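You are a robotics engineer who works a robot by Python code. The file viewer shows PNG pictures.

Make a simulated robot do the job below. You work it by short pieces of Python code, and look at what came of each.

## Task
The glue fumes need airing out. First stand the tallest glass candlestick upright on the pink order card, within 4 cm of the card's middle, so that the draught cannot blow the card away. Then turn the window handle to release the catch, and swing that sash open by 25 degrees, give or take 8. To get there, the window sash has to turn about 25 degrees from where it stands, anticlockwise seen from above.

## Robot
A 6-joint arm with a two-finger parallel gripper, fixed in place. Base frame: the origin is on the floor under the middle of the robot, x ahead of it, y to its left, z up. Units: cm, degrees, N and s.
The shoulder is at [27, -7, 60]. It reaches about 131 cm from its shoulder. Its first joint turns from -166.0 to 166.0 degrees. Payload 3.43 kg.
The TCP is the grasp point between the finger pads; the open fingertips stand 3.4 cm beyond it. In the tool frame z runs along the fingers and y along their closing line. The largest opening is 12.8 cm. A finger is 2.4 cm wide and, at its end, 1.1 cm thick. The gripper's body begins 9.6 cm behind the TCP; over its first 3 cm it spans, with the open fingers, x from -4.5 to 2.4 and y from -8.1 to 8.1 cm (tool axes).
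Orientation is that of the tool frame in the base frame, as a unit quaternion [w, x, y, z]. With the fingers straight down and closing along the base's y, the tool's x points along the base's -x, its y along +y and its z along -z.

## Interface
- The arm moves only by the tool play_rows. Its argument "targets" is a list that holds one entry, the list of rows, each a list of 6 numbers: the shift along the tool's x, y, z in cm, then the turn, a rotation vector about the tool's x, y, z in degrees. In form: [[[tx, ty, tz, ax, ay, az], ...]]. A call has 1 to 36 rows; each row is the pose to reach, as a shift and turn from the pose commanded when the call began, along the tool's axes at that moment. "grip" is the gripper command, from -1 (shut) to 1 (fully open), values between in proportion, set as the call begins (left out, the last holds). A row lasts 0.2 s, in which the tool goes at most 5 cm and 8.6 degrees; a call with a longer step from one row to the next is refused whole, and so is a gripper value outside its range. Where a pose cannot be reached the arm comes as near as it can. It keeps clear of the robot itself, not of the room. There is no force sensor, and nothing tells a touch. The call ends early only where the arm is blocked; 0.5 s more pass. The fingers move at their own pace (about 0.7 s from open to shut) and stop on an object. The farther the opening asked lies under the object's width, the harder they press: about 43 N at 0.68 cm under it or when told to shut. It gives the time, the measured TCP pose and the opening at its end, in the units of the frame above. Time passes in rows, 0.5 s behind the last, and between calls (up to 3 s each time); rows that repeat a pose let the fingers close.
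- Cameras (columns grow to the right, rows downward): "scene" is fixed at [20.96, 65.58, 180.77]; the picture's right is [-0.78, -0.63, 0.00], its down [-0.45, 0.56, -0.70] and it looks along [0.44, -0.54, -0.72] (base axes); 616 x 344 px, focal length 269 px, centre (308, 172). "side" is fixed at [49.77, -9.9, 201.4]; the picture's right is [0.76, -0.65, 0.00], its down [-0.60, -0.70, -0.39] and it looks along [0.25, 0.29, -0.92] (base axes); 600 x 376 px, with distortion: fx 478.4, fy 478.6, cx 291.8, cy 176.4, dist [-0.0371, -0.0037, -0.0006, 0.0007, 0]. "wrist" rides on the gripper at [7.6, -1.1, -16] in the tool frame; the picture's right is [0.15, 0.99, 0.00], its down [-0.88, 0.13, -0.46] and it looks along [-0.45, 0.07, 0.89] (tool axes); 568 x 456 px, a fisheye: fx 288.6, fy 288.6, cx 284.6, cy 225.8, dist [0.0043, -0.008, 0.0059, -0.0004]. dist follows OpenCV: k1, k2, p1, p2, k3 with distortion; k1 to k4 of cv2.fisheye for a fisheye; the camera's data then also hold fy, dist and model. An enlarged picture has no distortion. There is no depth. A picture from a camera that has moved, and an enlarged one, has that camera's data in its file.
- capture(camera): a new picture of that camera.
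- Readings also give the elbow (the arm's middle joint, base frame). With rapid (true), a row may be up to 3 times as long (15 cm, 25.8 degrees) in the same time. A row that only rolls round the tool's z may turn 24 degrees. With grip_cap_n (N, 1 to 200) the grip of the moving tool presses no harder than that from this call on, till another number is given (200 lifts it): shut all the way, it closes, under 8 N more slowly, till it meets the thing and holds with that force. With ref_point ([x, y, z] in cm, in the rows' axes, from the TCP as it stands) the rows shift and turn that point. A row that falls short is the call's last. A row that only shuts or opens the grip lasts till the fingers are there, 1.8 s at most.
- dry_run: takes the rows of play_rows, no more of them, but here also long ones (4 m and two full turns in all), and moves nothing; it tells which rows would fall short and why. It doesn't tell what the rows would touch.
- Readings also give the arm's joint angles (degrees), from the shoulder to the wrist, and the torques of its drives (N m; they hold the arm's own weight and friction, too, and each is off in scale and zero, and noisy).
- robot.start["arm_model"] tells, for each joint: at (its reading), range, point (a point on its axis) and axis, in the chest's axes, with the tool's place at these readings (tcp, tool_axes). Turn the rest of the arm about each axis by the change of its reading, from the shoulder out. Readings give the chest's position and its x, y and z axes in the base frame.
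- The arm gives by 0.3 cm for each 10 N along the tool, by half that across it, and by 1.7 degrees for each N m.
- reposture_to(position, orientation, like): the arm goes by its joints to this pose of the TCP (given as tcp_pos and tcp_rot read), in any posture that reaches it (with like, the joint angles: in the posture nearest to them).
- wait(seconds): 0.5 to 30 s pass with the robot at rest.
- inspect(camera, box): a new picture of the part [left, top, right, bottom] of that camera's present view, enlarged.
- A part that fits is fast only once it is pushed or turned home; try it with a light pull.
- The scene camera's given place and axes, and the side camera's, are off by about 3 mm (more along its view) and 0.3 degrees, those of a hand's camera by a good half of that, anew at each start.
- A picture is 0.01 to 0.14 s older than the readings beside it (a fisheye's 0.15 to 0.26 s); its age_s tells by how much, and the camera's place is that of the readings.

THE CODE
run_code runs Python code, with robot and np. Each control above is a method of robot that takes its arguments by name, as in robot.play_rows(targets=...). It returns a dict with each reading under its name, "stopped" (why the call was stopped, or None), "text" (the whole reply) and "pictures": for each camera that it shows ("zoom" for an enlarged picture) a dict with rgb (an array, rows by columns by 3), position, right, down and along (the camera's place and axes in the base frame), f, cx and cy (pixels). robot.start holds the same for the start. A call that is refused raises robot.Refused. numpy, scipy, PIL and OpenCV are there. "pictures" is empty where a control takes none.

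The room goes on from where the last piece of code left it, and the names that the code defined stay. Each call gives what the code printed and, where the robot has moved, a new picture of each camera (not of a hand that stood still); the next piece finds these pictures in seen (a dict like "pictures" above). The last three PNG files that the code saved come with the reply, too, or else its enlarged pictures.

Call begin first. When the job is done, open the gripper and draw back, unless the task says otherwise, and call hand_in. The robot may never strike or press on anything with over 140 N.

Request:
begin()

```text
The code runs in /workdir/runs/start0.
time: 0.0
tcp_pos: [81.39, 2.96, 92.68]
tcp_rot: [-0.001, -0.001, 1.0, 0.0]
grip_width: 12.8
joint angles: [-10.4, 1.6, 0.0, 92.6, 0.0, 85.8, 10.4]
joint torques: [-0.82, -22.14, -0.16, -21.47, 0.05, 0.0, 0.06]
elbow: [32.97, -6.13, 117.23]
chest position: [27.1, -0.12, 59.88]
chest axes: [[1.0, 0.0, -0.0016], [0.0, 1.0, 0.0005], [0.0016, -0.0005, 1.0]]
at 0 s; pictures: scene, wrist, side
```

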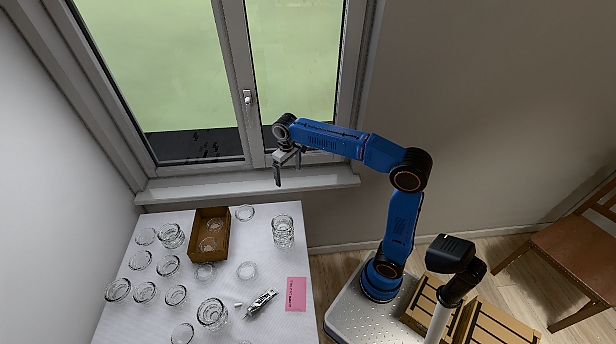

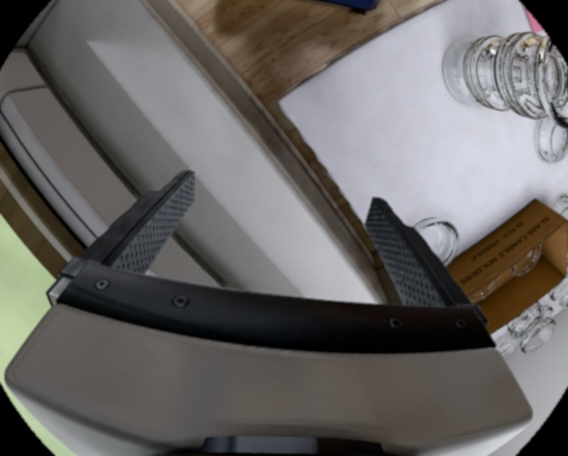

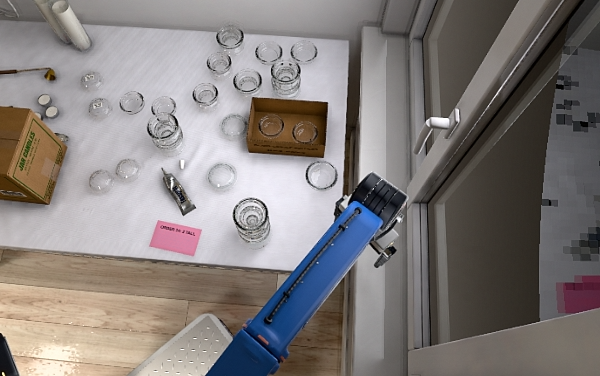

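```python
import numpy as np, cv2
from PIL import Image
print(robot.start.keys())
print(robot.start["arm_model"])
for k,v in robot.start["pictures"].items():
    print(k,{a:b for a,b in v.items() if a!='rgb'})
r=robot.inspect(camera="side",box=[120,10,360,270])
print(r['text'])
print({a:b for a,b in r['pictures']['zoom'].items() if a!='rgb'}, r['pictures']['zoom']['rgb'].shape)
r=robot.inspect(camera="scene",box=[90,180,330,344])
r=robot.inspect(camera="scene",box=[130,0,390,200])
```

```text
dict_keys(['stopped', 'text', 'time', 'tcp_pos', 'tcp_rot', 'grip_width', 'joint angles', 'joint torques', 'elbow', 'chest position', 'chest axes', 'pictures', 'arm_model'])
{'at': [-10.45, 1.64, 0.0, 92.57, -0.01, 85.76, 10.45], 'range': [[-164.0, 164.0], [-84.0, 118.0], [0.0, 0.0], [2.0, 147.0], [-164.0, 164.0], [-115.0, 115.0], [-172.0, 172.0]], 'point': [[-0.07, -6.98, -16.33], [-0.09, -6.97, 0.17], [0.36, -6.87, 17.33], [5.84, -5.83, 57.26], [21.46, -2.95, 60.62], [53.98, 3.04, 58.24], [54.0, 3.04, 51.24]], 'axis': [[0.0016, -0.0005, -1.0], [-0.1813, 0.9834, -0.0008], [0.0, 0.0, 0.0], [-0.1813, 0.9834, -0.0008], [0.9809, 0.1808, -0.0719], [-0.1813, 0.9834, -0.0009], [0.0021, -0.0005, -1.0]], 'slides': [False, False, False, False, False, False, False], 'tcp': [54.03, 3.03, 33.14], 'tool_axes': [[-1.0, 0.0, -0.0021], [0.0, 1.0, -0.0005], [0.0021, -0.0005, -1.0]]}
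scene {'position': array([ 20.96,  65.58, 180.77]), 'right': array([-0.7799, -0.6259,  0.    ]), 'down': array([-0.4479,  0.5581, -0.6984]), 'along': array([ 0.4372, -0.5447, -0.7157]), 'f': 269.3, 'cx': 308.0, 'cy': 172.0, 'age_s': 0.033}
wrist {'position': array([ 73.83,   1.68, 108.66]), 'right': array([-1.472e-01,  9.891e-01,  2.000e-04]), 'down': array([0.8809, 0.1311, 0.4549]), 'along': array([ 0.4499,  0.0671, -0.8906]), 'f': 288.6, 'cx': 284.6, 'cy': 225.8, 'fy': 288.6, 'dist': array([ 0.0043, -0.008 ,  0.0059, -0.0004]), 'model': 'fisheye', 'age_s': 0.22}
side {'position': array([ 49.77,  -9.9 , 201.4 ]), 'right': array([ 0.7618, -0.6478,  0.    ]), 'down': array([-0.5975, -0.7026, -0.3863]), 'along': array([ 0.2503,  0.2943, -0.9224]), 'f': 478.4, 'cx': 291.8, 'cy': 176.4, 'fy': 478.6, 'dist': array([-0.0371, -0.0037, -0.0006,  0.0007,  0.    ]), 'model': 'radial', 'age_s': 0.026}
1.44 times; it has an f, cx and cy of its own
{'position': array([ 49.77,  -9.9 , 201.4 ]), 'right': array([ 0.7618, -0.6478,  0.    ]), 'down': array([-0.5975, -0.7026, -0.3863]), 'along': array([ 0.2503,  0.2943, -0.9224]), 'f': 687.1, 'cx': 375.4, 'cy': 241.0, 'age_s': 0.026} (377, 600, 3)
at 0 s; pictures: 002_zoom.png, 003_zoom.png, 004_zoom.png
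```

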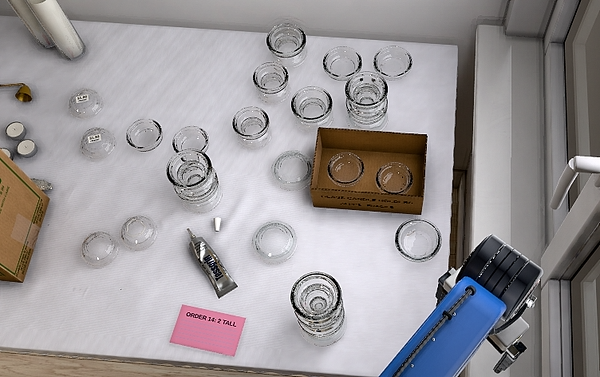

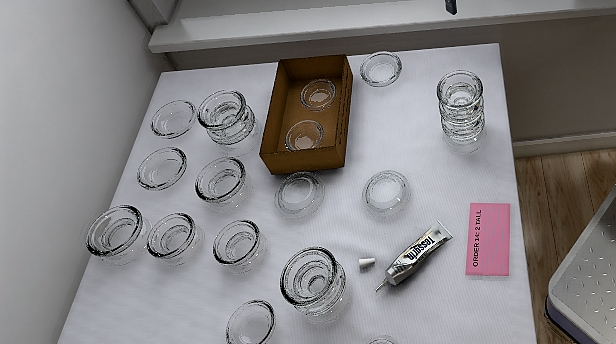

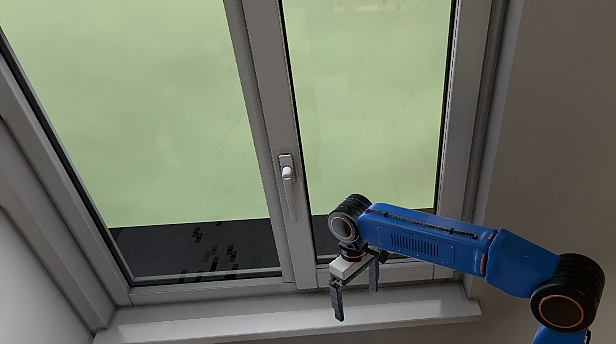

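```python
from scipy.spatial.transform import Rotation as R
np.set_printoptions(precision=2,suppress=True)
def ray(c,u,v):
    x=(u-c['cx'])/c['f']; y=(v-c['cy'])/c.get('fy',c['f'])
    m=c.get('model')
    if m=='fisheye':
        K=np.array([[c['f'],0,c['cx']],[0,c['fy'],c['cy']],[0,0,1]])
        x,y=cv2.fisheye.undistortPoints(np.array([[[u,v]]],float),K,np.array(c['dist']))[0,0]
    elif m=='radial':
        K=np.array([[c['f'],0,c['cx']],[0,c['fy'],c['cy']],[0,0,1]])
        x,y=cv2.undistortPoints(np.array([[[u,v]]],float),K,np.array(c['dist']))[0,0]
    d=x*np.array(c['right'])+y*np.array(c['down'])+np.array(c['along'])
    return np.array(c['position'],float),d/np.linalg.norm(d)
def proj(c,P):
    P=np.atleast_2d(np.array(P,float))-c['position']
    Q=np.stack([P@c['right'],P@c['down'],P@c['along']],1)
    m=c.get('model')
    K=np.array([[c['f'],0,c['cx']],[0,c.get('fy',c['f']),c['cy']],[0,0,1]])
    if m=='fisheye':
        return cv2.fisheye.projectPoints(Q[None],np.zeros(3),np.zeros(3),K,np.array(c['dist']))[0][0]
    return cv2.projectPoints(Q,np.zeros(3),np.zeros(3),K,np.array(c['dist']) if m=='radial' else np.zeros(5))[0][:,0]
def tri(*obs):
    A=np.zeros((3,3));b=np.zeros(3);rs=[]
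    for c,u,v in obs:
        o,d=ray(c,u,v);M=np.eye(3)-np.outer(d,d);A+=M;b+=M@o;rs.append((o,M))
    p=np.linalg.solve(A,b)
    return p,[round(float(np.linalg.norm(M@(p-o))),2) for o,M in rs]
def onz(c,u,v,z):
    o,d=ray(c,u,v);return o+d*(z-o[2])/d[2]
def zoom(cam,box):
    return robot.inspect(camera=cam,box=box)['pictures']['zoom']
def show(name,*cs,scale=1):
    ims=[c['rgb'] if isinstance(c,dict) else c for c in cs]
    h=max(i.shape[0] for i in ims)
    ims=[np.pad(i,((0,h-i.shape[0]),(0,0),(0,0))) for i in ims]
    im=np.concatenate(ims,1)
    if scale!=1: im=cv2.resize(im,None,fx=scale,fy=scale,interpolation=cv2.INTER_CUBIC)
    Image.fromarray(im.astype(np.uint8)).save(name+'.png')
S0=robot.start['pictures']
zA1=zoom('side',[202,190,302,253]); zA2=zoom('scene',[232,203,335,260])
zB1=zoom('side',[115,100,215,163]); zB2=zoom('scene',[162,286,265,343])
zC1=zoom('side',[236,48,336,111]); zC2=zoom('scene',[120,208,223,265])
show('A',zA1,zA2);show('B',zB1,zB2);show('C',zC1,zC2)
```

```text
at 0 s; pictures: A.png, B.png, C.png
```

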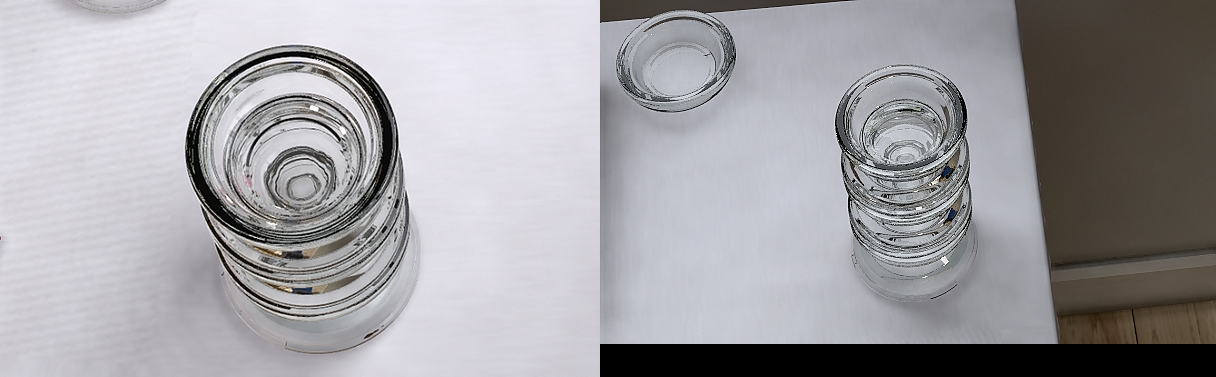

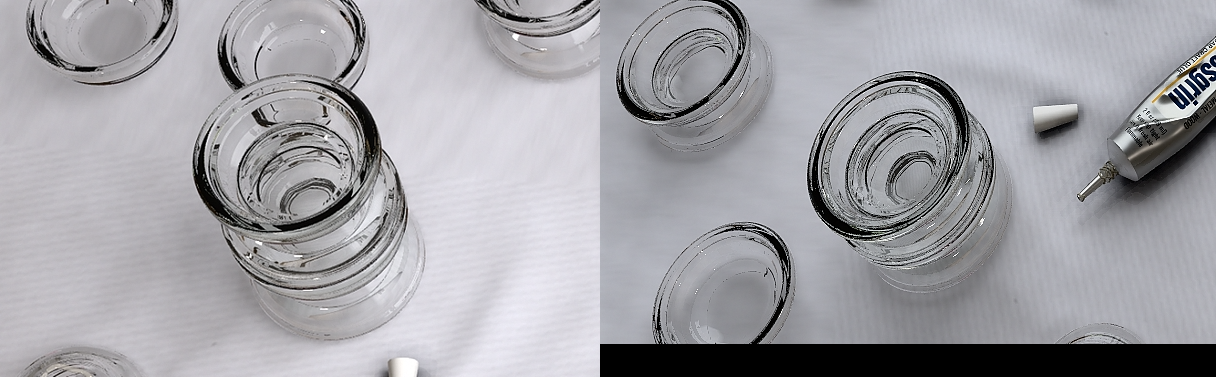

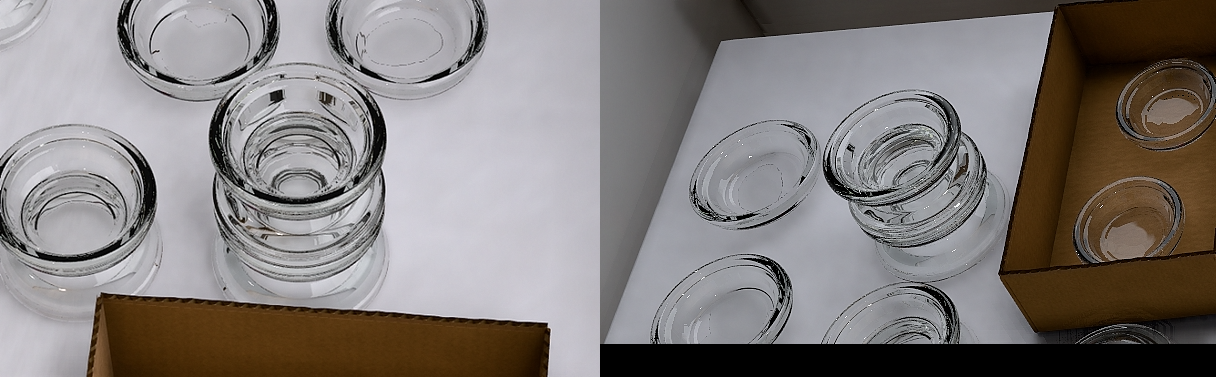

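```python
print('A',tri((zA1,292,146),(zA2,301,119)))
print('B',tri((zB1,287,156),(zB2,288,156)))
print('C',tri((zC1,297,140),(zC2,291,148)))
zP1=zoom('side',[126,207,226,270]); zP2=zoom('scene',[245,266,348,323])
zH1=zoom('side',[388,98,488,161]); zH2=zoom('scene',[190,75,310,142])
show('P',zP1,zP2);show('H',zH1,zH2)
```

```text
A (array([66.23, 24.71, 90.04]), [0.5, 0.5])
B (array([64.41, 62.93, 83.84]), [0.43, 0.43])
C (array([102.5 ,  54.75,  83.82]), [0.59, 0.59])
at 0 s; pictures: P.png, H.png
```

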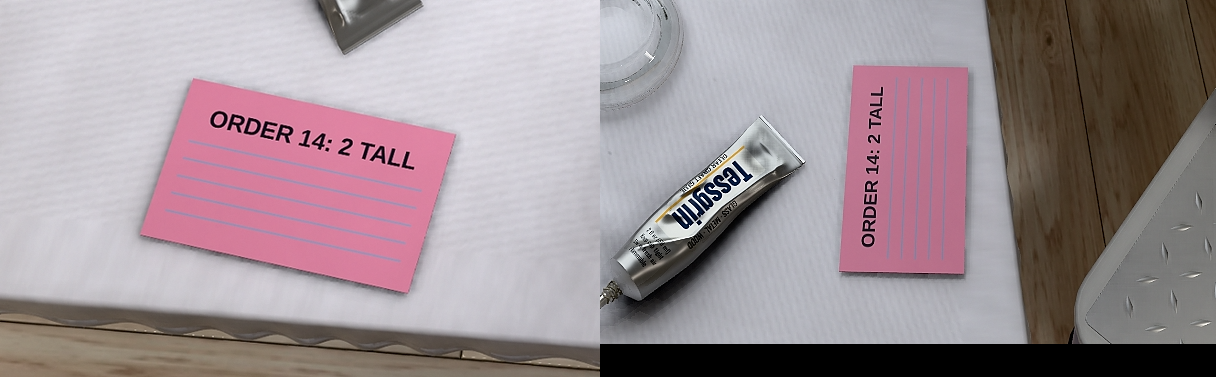

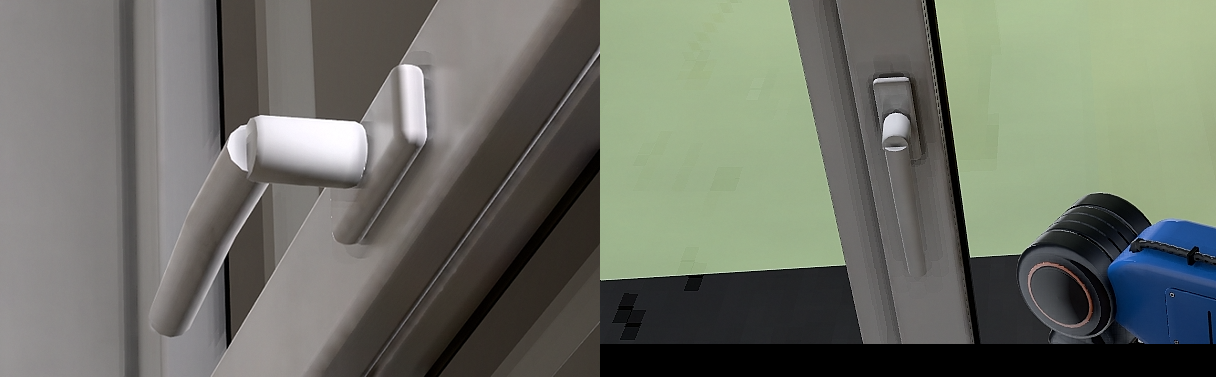

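```python
cs=[]
for a,b in [((193,78),(240,271)),((456,134),(253,66)),((408,293),(368,67)),((140,235),(365,274))]:
    p=tri((zP1,*a),(zP2,*b));print(p);cs.append(p[0])
print('card',np.mean(cs,0))
print('handle neck front',tri((zH1,250,150),(zH2,295,143)))
print('handle tip',tri((zH1,170,322),(zH2,316,274)))
print('plate top',tri((zH1,408,68),(zH2,291,80)))
zW1=zoom('side',[330,0,600,170]); zW2=zoom('side',[330,170,600,376]); zW3=zoom('scene',[230,90,400,200]); zW4=zoom('scene',[230,0,400,100])
show('W',zW1,zW2);show('W2',zW3,zW4)
```

```text
(array([47.65, 45.22, 73.75]), [0.39, 0.39])
(array([55.55, 35.08, 73.6 ]), [0.48, 0.48])
(array([49.42, 30.34, 73.77]), [0.48, 0.48])
(array([41.53, 40.51, 73.72]), [0.4, 0.4])
card [48.54 37.79 73.71]
handle neck front (array([ 98.19,   6.91, 123.22]), [0.58, 0.58])
handle tip (array([ 98.81,   6.68, 110.37]), [0.62, 0.62])
plate top (array([101.01,   4.66, 126.94]), [0.0, 0.0])
at 0 s; pictures: W.png, W2.png
```

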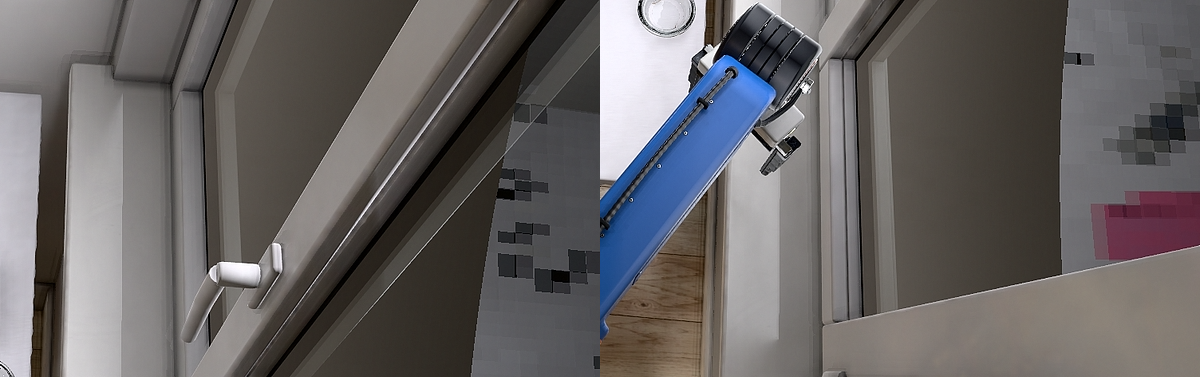

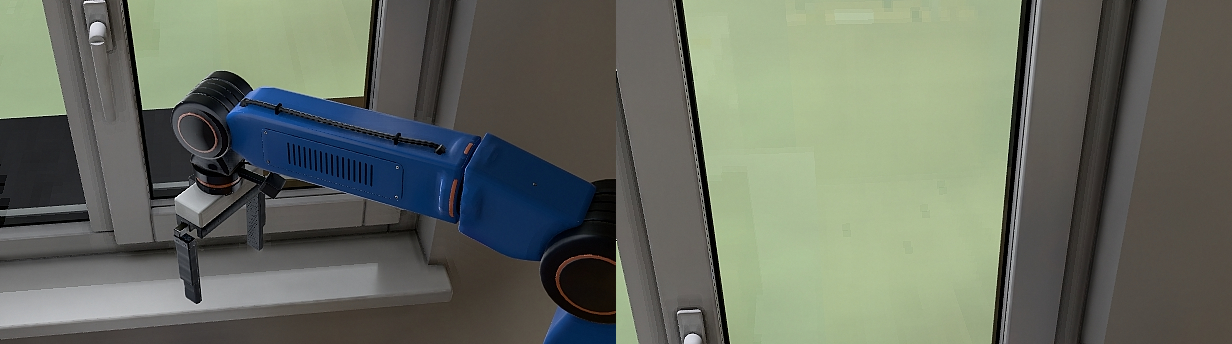

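```python
def q2R(q): return R.from_quat([q[1],q[2],q[3],q[0]])
def R2q(r):
    q=r.as_quat(); return [float(q[3]),float(q[0]),float(q[1]),float(q[2])]
cmd={'p':np.array(robot.start['tcp_pos'],float),'r':q2R(robot.start['tcp_rot'])}
last=robot.start
def rows_for(poses):
    out=[]
    for p,r in poses:
        out.append([float(x) for x in list(cmd['r'].inv().apply(np.array(p)-cmd['p']))+list((cmd['r'].inv()*r).as_rotvec(degrees=True))])
    return out
def interp(p0,r0,p1,r1,step=3,ang=6,ease=True):
    p1=np.array(p1,float);d=np.linalg.norm(p1-p0);rv=(r0.inv()*r1).as_rotvec();a=np.degrees(np.linalg.norm(rv))
    n=max(1,int(np.ceil(max(d/step,a/ang)*(1.5 if ease else 1))))
    ts=np.arange(1,n+1)/n
    if ease: ts=3*ts**2-2*ts**3
    return [(p0+(p1-p0)*t,r0*R.from_rotvec(rv*t)) for t in ts]
def rep(r):
    print('t',r['time'],'tcp',r['tcp_pos'],'rot',r['tcp_rot'],'w',r['grip_width'],'stopped',r['stopped'])
    print('  q',r['joint angles'],'tau',r['joint torques'])
    print('  err pos',np.array(r['tcp_pos'])-cmd['p'],'err rot',(q2R(r['tcp_rot'])*cmd['r'].inv()).as_rotvec(degrees=True))
def play(poses,quiet=False,**kw):
    global last
    for i in range(0,len(poses),36):
        ch=poses[i:i+36]
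        last=robot.play_rows(targets=[rows_for(ch)],**kw)
        if last['stopped']:
            print('STOPPED',last['text'])
            cmd['p']=np.array(last['tcp_pos'],float);cmd['r']=q2R(last['tcp_rot'])
            return last
        cmd['p']=np.array(ch[-1][0],float);cmd['r']=ch[-1][1]
    if not quiet: rep(last)
    return last
def move(p,r=None,step=3,ang=6,ease=True,**kw):
    if r is None: r=cmd['r']
    return play(interp(cmd['p'],cmd['r'],p,r,step,ang,ease),**kw)
def grip(g,n=6,**kw):
    return play([(cmd['p'],cmd['r'])]*n,grip=g,**kw)
def dry(poses):
    r=robot.dry_run(targets=[rows_for(poses)]);print(r['text']);return r
DOWN=q2R([0,0,1,0])
zl=zoom('side',[0,0,200,220]); show('L',zl)
move([76,9,104],DOWN)
move([66.2,24.7,104],DOWN)
print(last['text'])
```

```text
t 2.5 tcp [75.7, 8.98, 104.36] rot [-0.001, -0.001, 1.0, 0.0] w 12.8 stopped None
  q [-18.2, -0.7, 0.0, 81.4, 0.0, 99.3, 18.2] tau [-0.65, -18.57, -0.43, -20.19, 0.0, -0.06, 0.06]
  err pos [-0.3  -0.02  0.36] err rot [0.   0.11 0.11]
t 5.0 tcp [66.16, 24.67, 104.18] rot [-0.001, -0.001, 1.0, 0.0] w 12.8 stopped None
  q [-39.1, -1.7, 0.0, 82.6, 0.0, 99.1, 39.1] tau [0.07, -18.57, -0.57, -20.63, 0.07, -0.01, -0.01]
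  err pos [-0.04 -0.03  0.18] err rot [0.   0.11 0.11]
time: 5.0
tcp_pos: [66.16, 24.67, 104.18]
tcp_rot: [-0.001, -0.001, 1.0, 0.0]
grip_width: 12.8
joint angles: [-39.1, -1.7, 0.0, 82.6, 0.0, 99.1, 39.1]
joint torques: [0.07, -18.57, -0.57, -20.63, 0.07, -0.01, -0.01]
elbow: [29.29, -5.18, 117.41]
joints allow a turn about the tool's z of: [130.0, -210.0]
chest position: [27.08, -0.09, 59.88]
chest axes: [[1.0, 0.0, -0.0014], [0.0, 1.0, 0.0], [0.0014, 0.0, 1.0]]
at 5 s; pictures: scene, wrist, side, L.png
```

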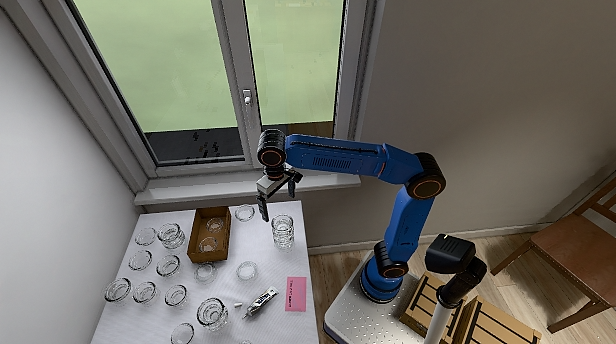

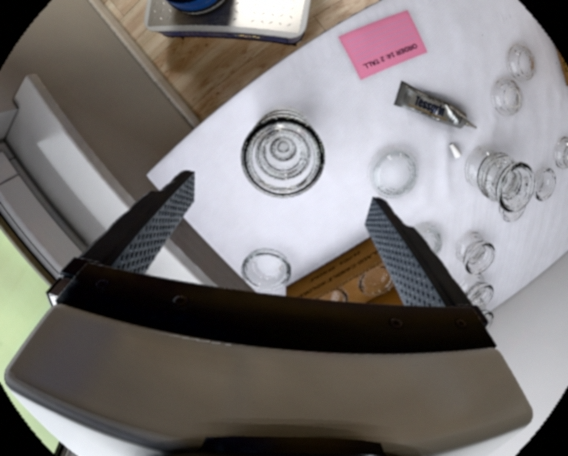

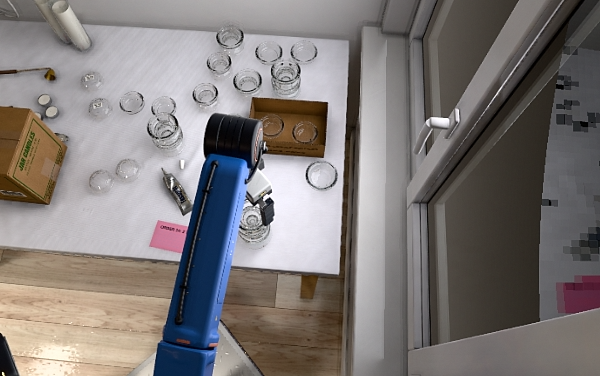

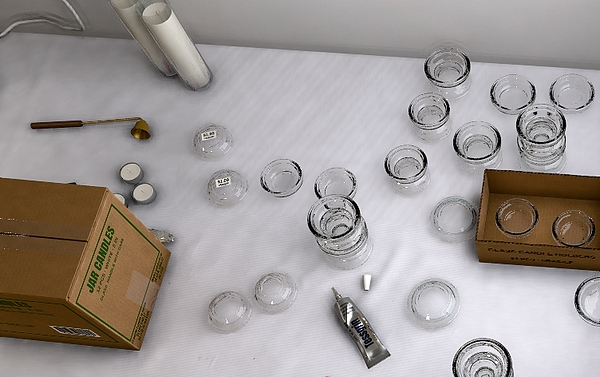

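```python
w1=seen['wrist']
zw=zoom('wrist',[213,95,353,207]); zc=zoom('wrist',[325,0,445,96]); zx=zoom('side',[30,110,100,160])
show('A',zw,zc);show('X',zx)
print({a:b for a,b in zw.items() if a!='rgb'})
print(proj(zw,[[66.23,24.71,90.04],[66.23,24.71,73.7]]))
print(proj(zc,cs))
```

```text
{'position': array([ 58.61,  23.48, 120.2 ]), 'right': array([-0.15,  0.99,  0.  ]), 'down': array([0.88, 0.13, 0.45]), 'along': array([ 0.45,  0.07, -0.89]), 'f': 1066.6, 'cx': 290.5, 'cy': 584.1, 'age_s': 0.23}
[[293.69 345.78]
 [292.46 247.28]]
[[385.22 357.94]
 [117.73 518.12]
 [ 53.83 346.3 ]
 [338.94 158.94]]
at 5 s; pictures: A.png, X.png
```

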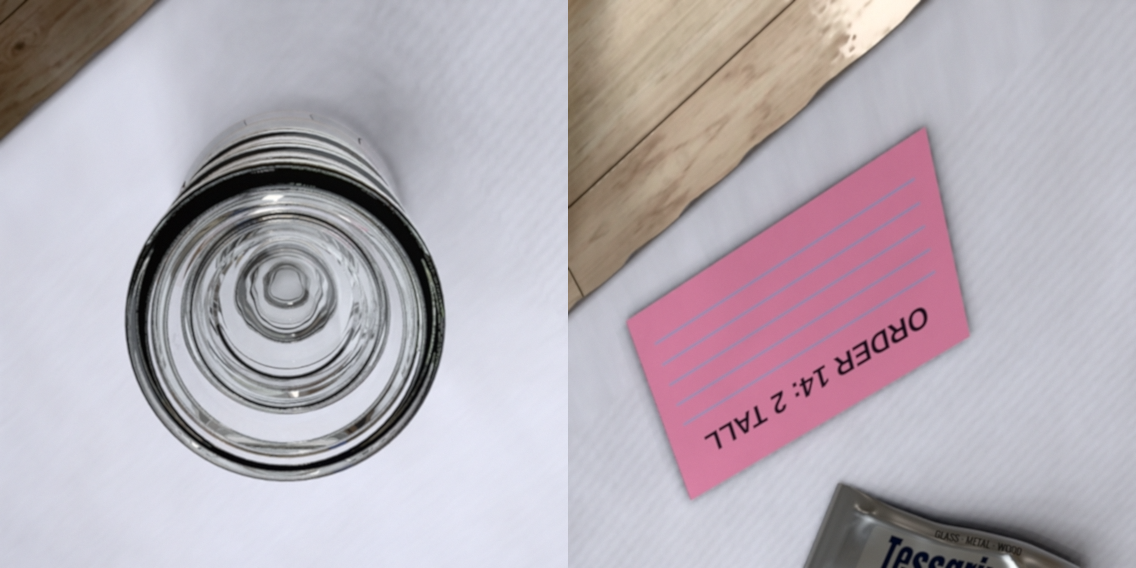

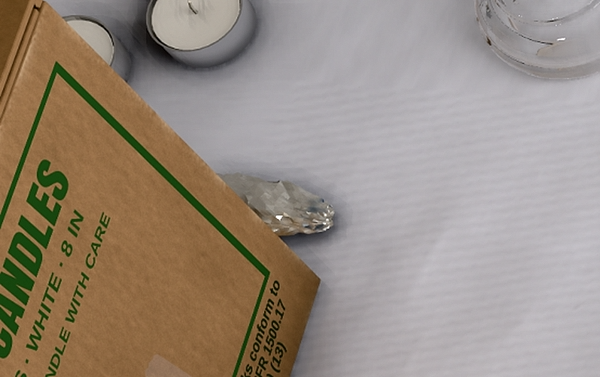

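```python
cw=[(401,335),(122,499),(60,320),(357,127)]
ca=[((193,78),(240,271)),((456,134),(253,66)),((408,293),(368,67)),((140,235),(365,274))]
for (a,b),w in zip(ca,cw):
    print(tri((zP1,*a),(zP2,*b),(zc,*w)), tri((zP2,*b),(zc,*w)), tri((zP1,*a),(zc,*w)))
for z in (73,74,75,76):
    P=np.array([onz(zc,*w,z) for w in cw]);print(z,P.mean(0),[round(np.linalg.norm(P[i]-P[(i+1)%4]),2) for i in range(4)])
print(tri((zA1,292,146),(zA2,301,119),(zw,285.5,320)),tri((zA2,301,119),(zw,285.5,320)),tri((zA1,292,146),(zw,285.5,320)))
for z in (89,90,91,92):
    P=np.array([onz(zw,*w,z) for w in [(125,322),(446,322),(285,163),(285,481)]]);print(z,P[:2].mean(0),P[2:].mean(0),np.linalg.norm(P[0]-P[1]),np.linalg.norm(P[2]-P[3]))
    P=np.array([onz(zA1,*w,z) for w in [(185,155),(399,137)]]);print('  side',P.mean(0),np.linalg.norm(P[0]-P[1]))
    P=np.array([onz(zA2,*w,z) for w in [(235,122),(368,116)]]);print('  scene',P.mean(0),np.linalg.norm(P[0]-P[1]))
```

```text
(array([47.37, 45.15, 74.48]), [0.4, 0.58, 0.41]) (array([47.38, 45.31, 74.87]), [0.44, 0.44]) (array([47.37, 44.17, 76.23]), [0.19, 0.19])
(array([55.23, 35.03, 74.05]), [0.34, 0.71, 0.47]) (array([55.25, 35.19, 74.52]), [0.56, 0.56]) (array([54.95, 34.63, 74.73]), [0.19, 0.19])
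(array([49.1 , 30.32, 74.46]), [0.4, 0.72, 0.48]) (array([49.13, 30.56, 75.13]), [0.54, 0.54]) (array([48.84, 30.03, 74.77]), [0.25, 0.25])
(array([41.28, 40.47, 74.59]), [0.43, 0.6, 0.42]) (array([41.33, 40.66, 75.05]), [0.44, 0.44]) (array([41.27, 39.88, 75.6 ]), [0.26, 0.26])
73 [47.44 38.19 73.  ] [np.float64(13.44), np.float64(7.95), np.float64(13.35), np.float64(7.96)]
74 [47.67 37.88 74.  ] [np.float64(13.15), np.float64(7.78), np.float64(13.07), np.float64(7.79)]
75 [47.91 37.57 75.  ] [np.float64(12.87), np.float64(7.61), np.float64(12.79), np.float64(7.62)]
76 [48.15 37.25 76.  ] [np.float64(12.58), np.float64(7.44), np.float64(12.5), np.float64(7.46)]
(array([66.  , 24.6 , 90.05]), [0.25, 0.75, 0.5]) (array([66.07, 24.68, 90.18]), [0.62, 0.62]) (array([65.65, 24.41, 90.08]), [0.12, 0.12])
89 [65.84 24.42 89.  ] [66.15 24.45 89.  ] 9.36375820228864 9.292945213039228
  side [65.93 24.78 89.  ] 8.858994959773602
  scene [67.23 24.37 89.  ] 8.928613016920858
90 [65.61 24.39 90.  ] [65.91 24.42 90.  ] 9.063637747087078 8.995094404928997
  side [65.78 24.47 90.  ] 8.780178278636823
  scene [66.72 24.82 90.  ] 8.831319641995288
91 [65.37 24.36 91.  ] [65.67 24.38 91.  ] 8.76351729188552 8.697243596818767
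  side [65.64 24.17 91.  ] 8.70136159750005
  scene [66.22 25.27 91.  ] 8.734026267069682
92 [65.14 24.33 92.  ] [65.42 24.35 92.  ] 8.46339683668396 8.399392788708537
  side [65.49 23.86 92.  ] 8.622544916363271
  scene [65.71 25.72 92.  ] 8.636732892144106
at 5 s; pictures: none, as the robot has not moved
```

```python
move([65.6,24.4,97],DOWN,step=2.5)
move([65.6,24.4,87.3],DOWN,step=1.5)
z1=zoom('scene',[232,190,335,260]); z2=zoom('wrist',[150,100,420,320])
show('A',z1,z2)
```

```text
t 6.5 tcp [65.56, 24.53, 97.01] rot [-0.001, -0.001, 1.0, 0.0] w 12.8 stopped None
  q [-39.3, -3.6, 0.0, 93.0, 0.0, 90.6, 39.3] tau [-0.67, -17.06, -0.4, -21.24, 0.11, 0.03, 0.03]
  err pos [-0.04  0.13  0.01] err rot [0.   0.11 0.11]
t 8.9 tcp [65.61, 24.42, 87.32] rot [-0.001, -0.001, 1.0, 0.0] w 12.8 stopped None
  q [-39.3, -3.6, 0.0, 104.4, 0.0, 79.2, 39.3] tau [-0.44, -17.59, 0.04, -21.35, 0.12, -0.07, -0.03]
  err pos [0.01 0.02 0.02] err rot [0.   0.11 0.11]
at 9 s; pictures: scene, wrist, side, A.png
```

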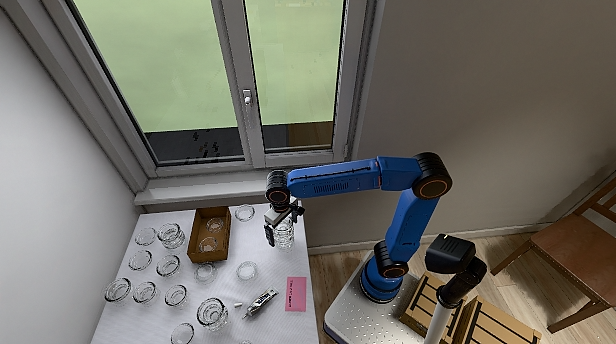

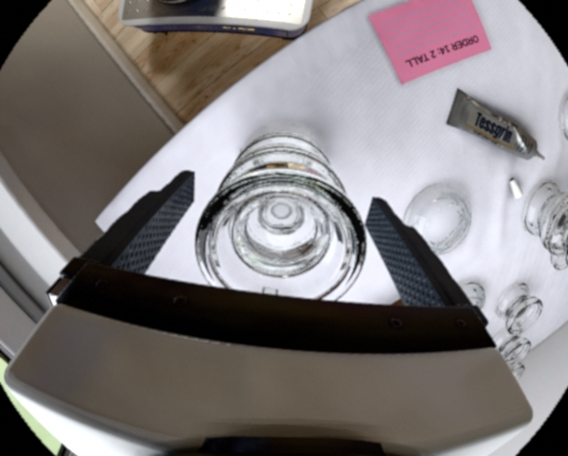

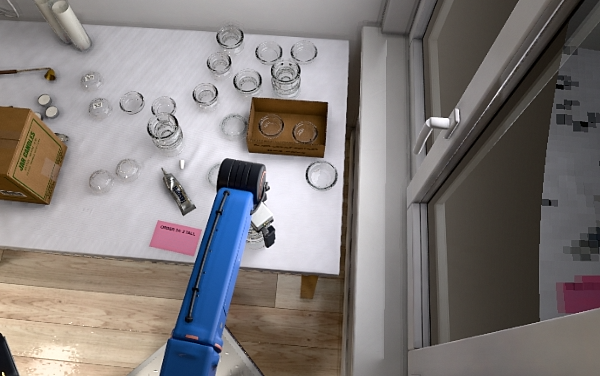

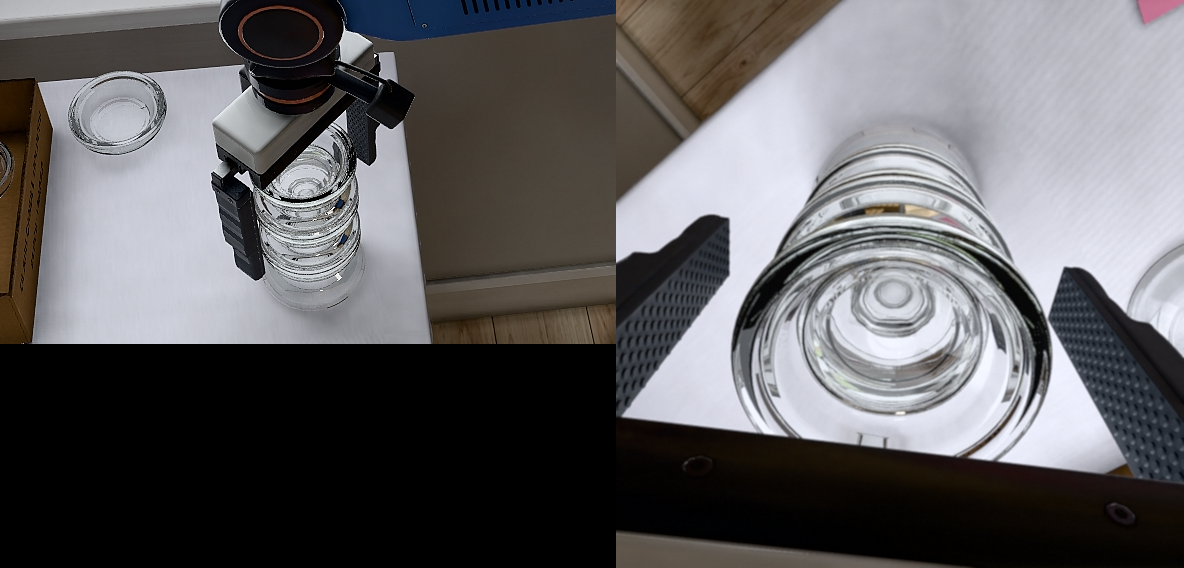

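```python
def overlay(c,polys,col=(255,0,0)):
    im=c['rgb'].copy()
    for P in polys:
        uv=proj(c,P)
        if len(uv)==1: cv2.drawMarker(im,tuple(np.round(uv[0]).astype(int).tolist()),col,cv2.MARKER_CROSS,10,1)
        else: cv2.polylines(im,[np.round(uv*16).astype(np.int32)],False,col,1,cv2.LINE_AA,4)
    return im
def circ(c,r):
    t=np.linspace(0,2*np.pi,60);return np.array(c)+r*np.stack([np.cos(t),np.sin(t),0*t],1)
polys=[circ([65.6,24.4,z],4.35) for z in (91,75)]
show('A',overlay(z1,polys),overlay(z2,polys))
```

```text
at 9 s; pictures: A.png
```

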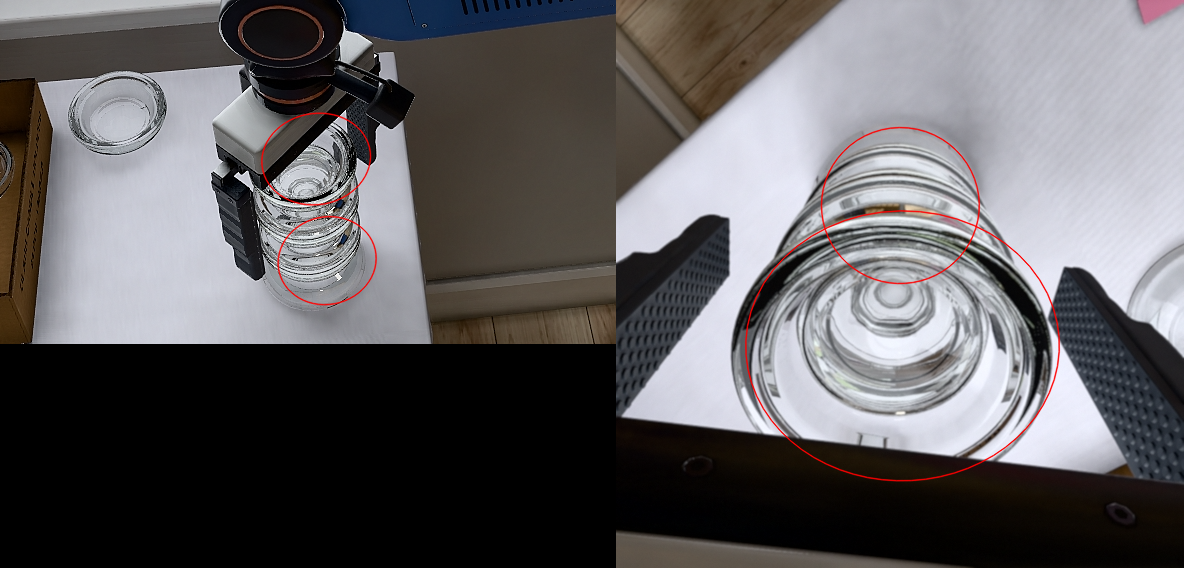

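```python
def toolpts(P,r=None):
    r=r or last
    return np.array(r['tcp_pos'])+q2R(r['tcp_rot']).apply(np.array(P,float))
ft=toolpts([[1.2,-6.4,3.4],[-1.2,-6.4,3.4],[1.2,6.4,3.4],[-1.2,6.4,3.4]])
print(proj(z2,ft)); print(proj(z1,ft))
from scipy.optimize import least_squares
pts2=[(115,360),(437,345),(275,226),(160,268),(390,262),(170,438),(378,462)]
pts1=[(125,322),(446,322),(285,163),(285,481)]
def res(x):
    out=[]
    for c,ps in ((z2,pts2),(zw,pts1)):
        for p in ps: out.append(np.linalg.norm(onz(c,*p,x[2])[:2]-x[:2])-x[3])
    return out
s=least_squares(res,[65.6,24.4,91,4.35]);print(s.x,s.fun)
```

```text
[[124.1  218.7 ]
 [123.66 276.38]
 [448.49 264.  ]
 [432.   317.17]]
[[380.64 162.11]
 [359.55 147.56]
 [278.91 266.73]
 [257.45 250.22]]
[65.6  24.3  91.47  4.24] [ 0.27 -0.07 -0.15  0.03 -0.11 -0.26  0.04 -0.01  0.17  0.08  0.  ]
at 9 s; pictures: none, as the robot has not moved
```

```python
move([65.65,24.3,87.3],DOWN)
grip(-1,n=10,grip_cap_n=30)
tau0=last['joint torques']
move([65.65,24.3,89.5],DOWN,step=0.6)
z1=zoom('scene',[232,190,335,260]); z2=zoom('wrist',[150,100,420,320])
show('A',z1,z2)
```

```text
t 9.4 tcp [65.49, 24.37, 87.33] rot [-0.001, -0.001, 1.0, 0.0] w 12.8 stopped None
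  q [-39.2, -3.6, 0.0, 104.5, 0.0, 79.1, 39.2] tau [-0.46, -17.2, -0.24, -20.97, 0.14, 0.01, 0.03]
  err pos [-0.16  0.07  0.03] err rot [0.   0.11 0.11]
t 14.6 tcp [65.58, 24.38, 87.27] rot [-0.001, -0.001, 1.0, -0.001] w 8.69 stopped None
  q [-39.3, -3.5, 0.0, 104.4, 0.0, 79.2, 39.3] tau [-1.41, -17.95, -0.2, -21.34, 0.91, 0.35, 0.1]
  err pos [-0.07  0.08 -0.03] err rot [-0.11  0.11  0.11]
t 16.1 tcp [65.44, 24.44, 89.56] rot [-0.002, -0.001, 1.0, -0.001] w 8.69 stopped None
  q [-39.3, -3.8, 0.0, 102.1, 0.0, 81.8, 39.3] tau [-1.25, -22.31, -0.22, -27.37, -0.06, -0.06, 0.03]
  err pos [-0.21  0.14  0.06] err rot [-0.11  0.23  0.11]
at 16 s; pictures: scene, wrist, side, A.png
```

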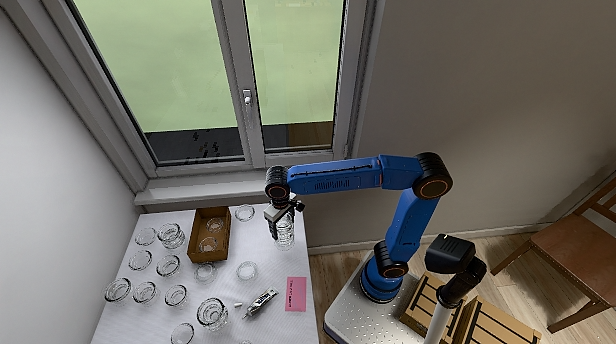

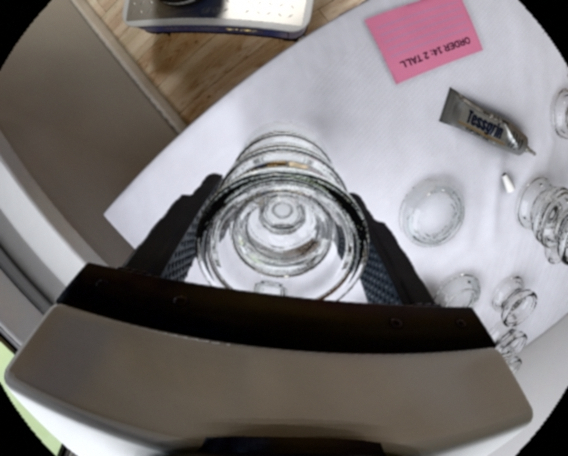

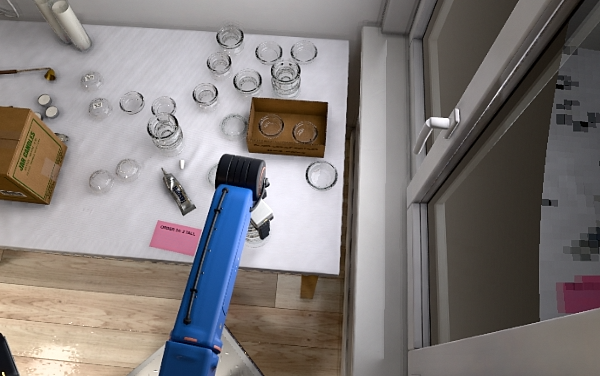

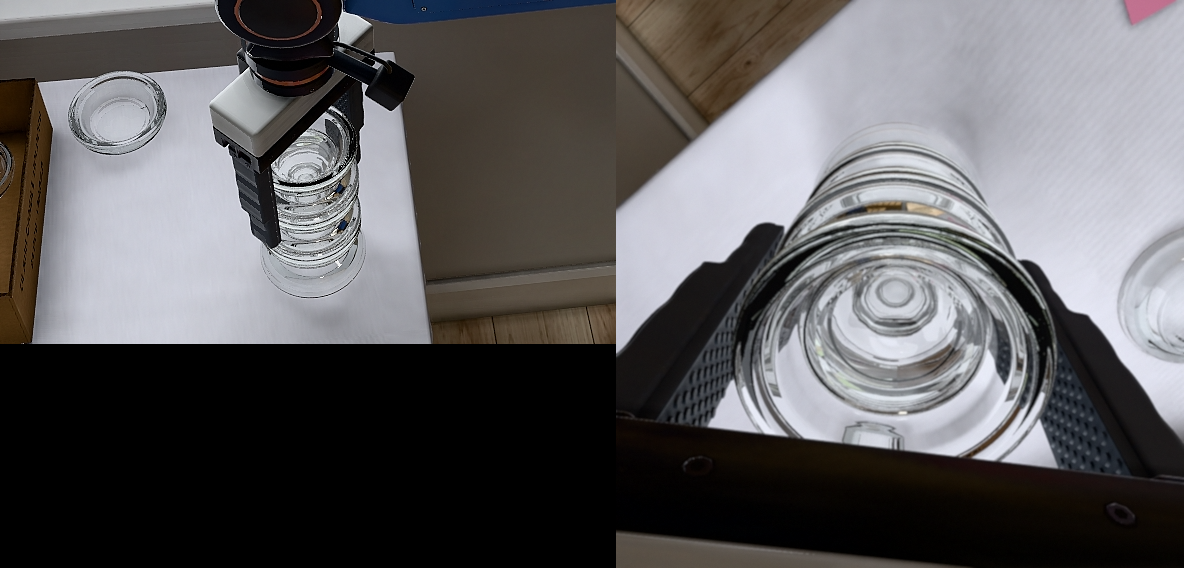

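```python
move([65.65,24.3,94],DOWN,step=1.5)
move([48.0,37.5,94],DOWN,step=2)
move([48.0,37.5,89.3],DOWN,step=1)
z1=zoom('scene',[240,235,360,325]); z2=zoom('wrist',[150,60,420,300]); z3=zoom('side',[110,190,240,270])
show('A',z1,z2);show('B',z3)
```

```text
t 17.6 tcp [65.61, 24.36, 94.06] rot [-0.002, -0.001, 1.0, -0.001] w 8.69 stopped None
  q [-39.2, -3.7, 0.0, 96.6, 0.0, 87.2, 39.2] tau [-0.08, -21.37, -0.39, -28.44, -0.03, 0.06, -0.02]
  err pos [-0.04  0.06  0.06] err rot [-0.11  0.23  0.11]
t 22.0 tcp [47.83, 37.59, 94.07] rot [-0.001, -0.001, 1.0, -0.001] w 8.69 stopped None
  q [-65.0, -4.3, 0.0, 97.2, 0.0, 87.1, 65.0] tau [-1.03, -21.0, -0.01, -27.46, 0.0, -0.01, 0.0]
  err pos [-0.17  0.09  0.07] err rot [-0.11  0.11  0.11]
t 23.8 tcp [47.9, 37.57, 89.42] rot [-0.002, -0.001, 1.0, -0.001] w 8.69 stopped None
  q [-65.0, -4.2, 0.0, 102.6, 0.0, 81.7, 65.0] tau [-0.45, -21.5, -0.13, -27.78, 0.07, 0.06, -0.01]
  err pos [-0.1   0.07  0.12] err rot [-0.11  0.23  0.11]
at 24 s; pictures: scene, wrist, side, A.png, B.png
```

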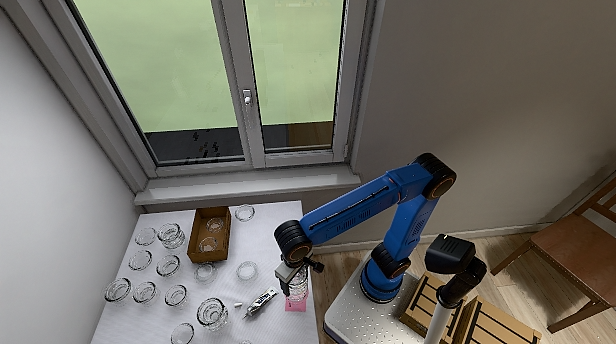

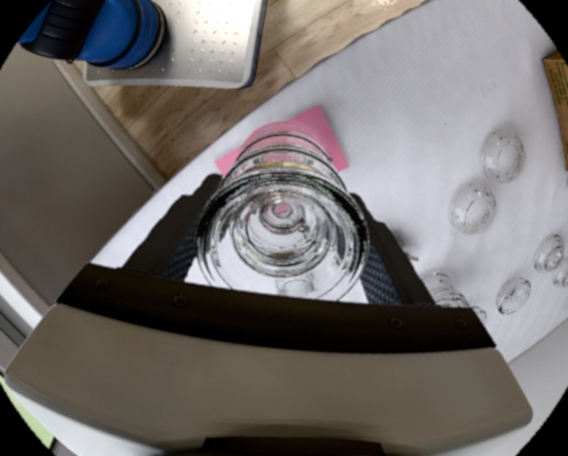

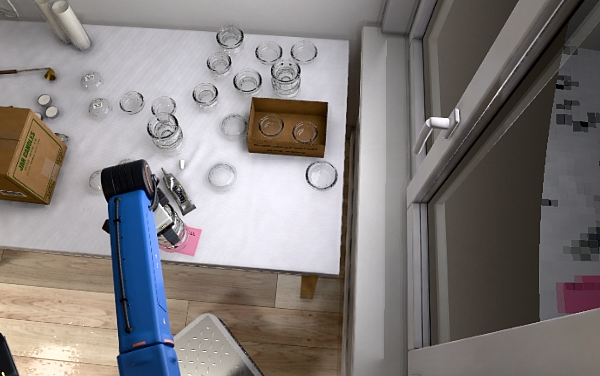

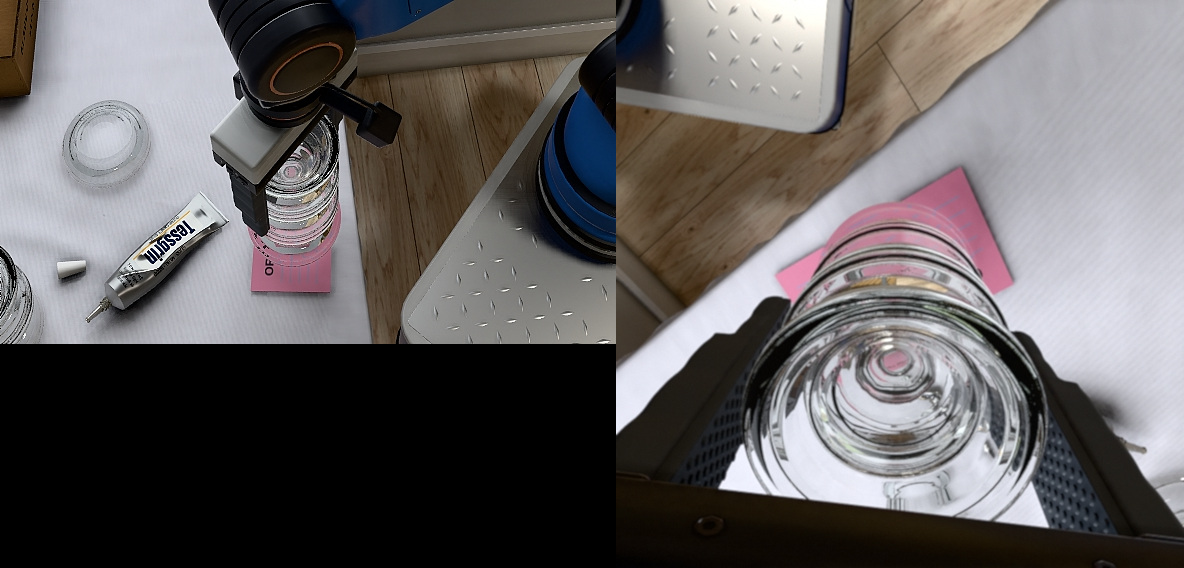

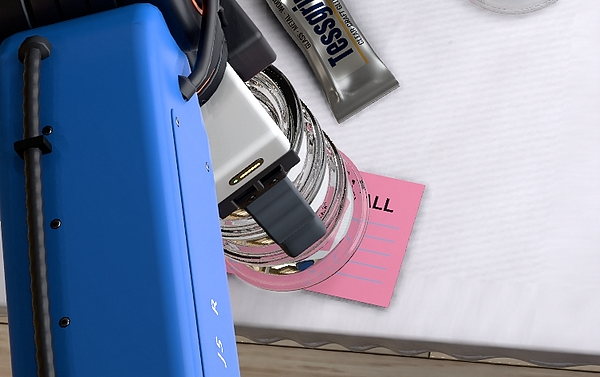

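```python
for a,b in [((401,335),(397,283)),((60,320),(160,274)),((357,127),(346,166))]:
    print(tri((zc,*a),(z2,*b)))
move([48.1,37.5,87.8],DOWN,step=0.5)
move([48.1,37.5,87.2],DOWN,step=0.2)
```

```text
(array([47.19, 44.47, 75.66]), [0.18, 0.18])
(array([48.77, 30.04, 75.5 ]), [0.1, 0.1])
(array([41.24, 39.98, 75.79]), [0.12, 0.12])
t 25.3 tcp [48.05, 37.55, 87.94] rot [-0.002, -0.001, 1.0, -0.001] w 8.69 stopped None
  q [-64.8, -4.0, 0.0, 104.1, 0.0, 80.0, 64.8] tau [-0.69, -21.89, -0.49, -27.82, 0.07, 0.08, 0.02]
  err pos [-0.05  0.05  0.14] err rot [-0.11  0.23  0.11]
t 26.4 tcp [48.1, 37.53, 87.5] rot [-0.001, -0.001, 1.0, -0.001] w 8.69 stopped None
  q [-64.8, -4.0, 0.0, 104.6, 0.0, 79.4, 64.8] tau [-0.04, -17.87, -0.41, -22.18, -0.05, 0.3, -0.04]
  err pos [0.   0.03 0.3 ] err rot [-0.11  0.11  0.11]
at 26 s; pictures: scene, wrist, side
```

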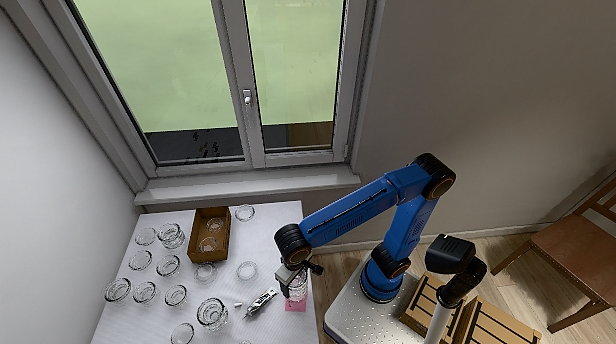

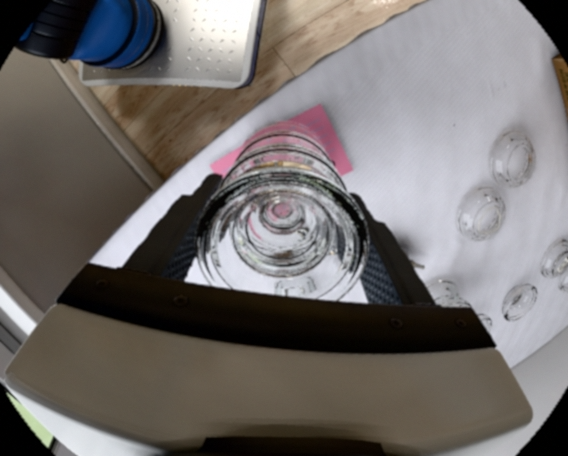

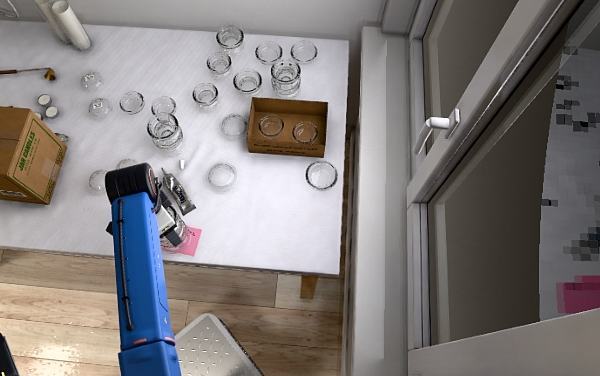

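```python
grip(1,n=7)
move([48.1,37.5,106],DOWN,step=2)
z1=zoom('scene',[240,235,360,325]); z2=zoom('wrist',[200,70,370,220]); z3=zoom('side',[110,190,240,270])
show('A',z1,z2);show('B',z3)
```

```text
t 28.4 tcp [48.12, 37.59, 87.28] rot [0.0, -0.001, 1.0, 0.001] w 12.81 stopped None
  q [-64.9, -4.0, 0.0, 104.9, 0.0, 79.0, 64.9] tau [-0.52, -16.5, -0.1, -21.28, 0.02, -0.01, 0.05]
  err pos [0.02 0.09 0.08] err rot [0.11 0.   0.11]
t 31.7 tcp [48.01, 37.45, 106.05] rot [-0.001, -0.001, 1.0, 0.0] w 12.81 stopped None
  q [-64.9, -2.3, 0.0, 80.9, 0.0, 101.3, 64.9] tau [-0.79, -17.14, -0.29, -19.86, 0.06, 0.07, 0.06]
  err pos [-0.09 -0.05  0.05] err rot [0.   0.11 0.11]
at 32 s; pictures: scene, wrist, side, A.png, B.png
```

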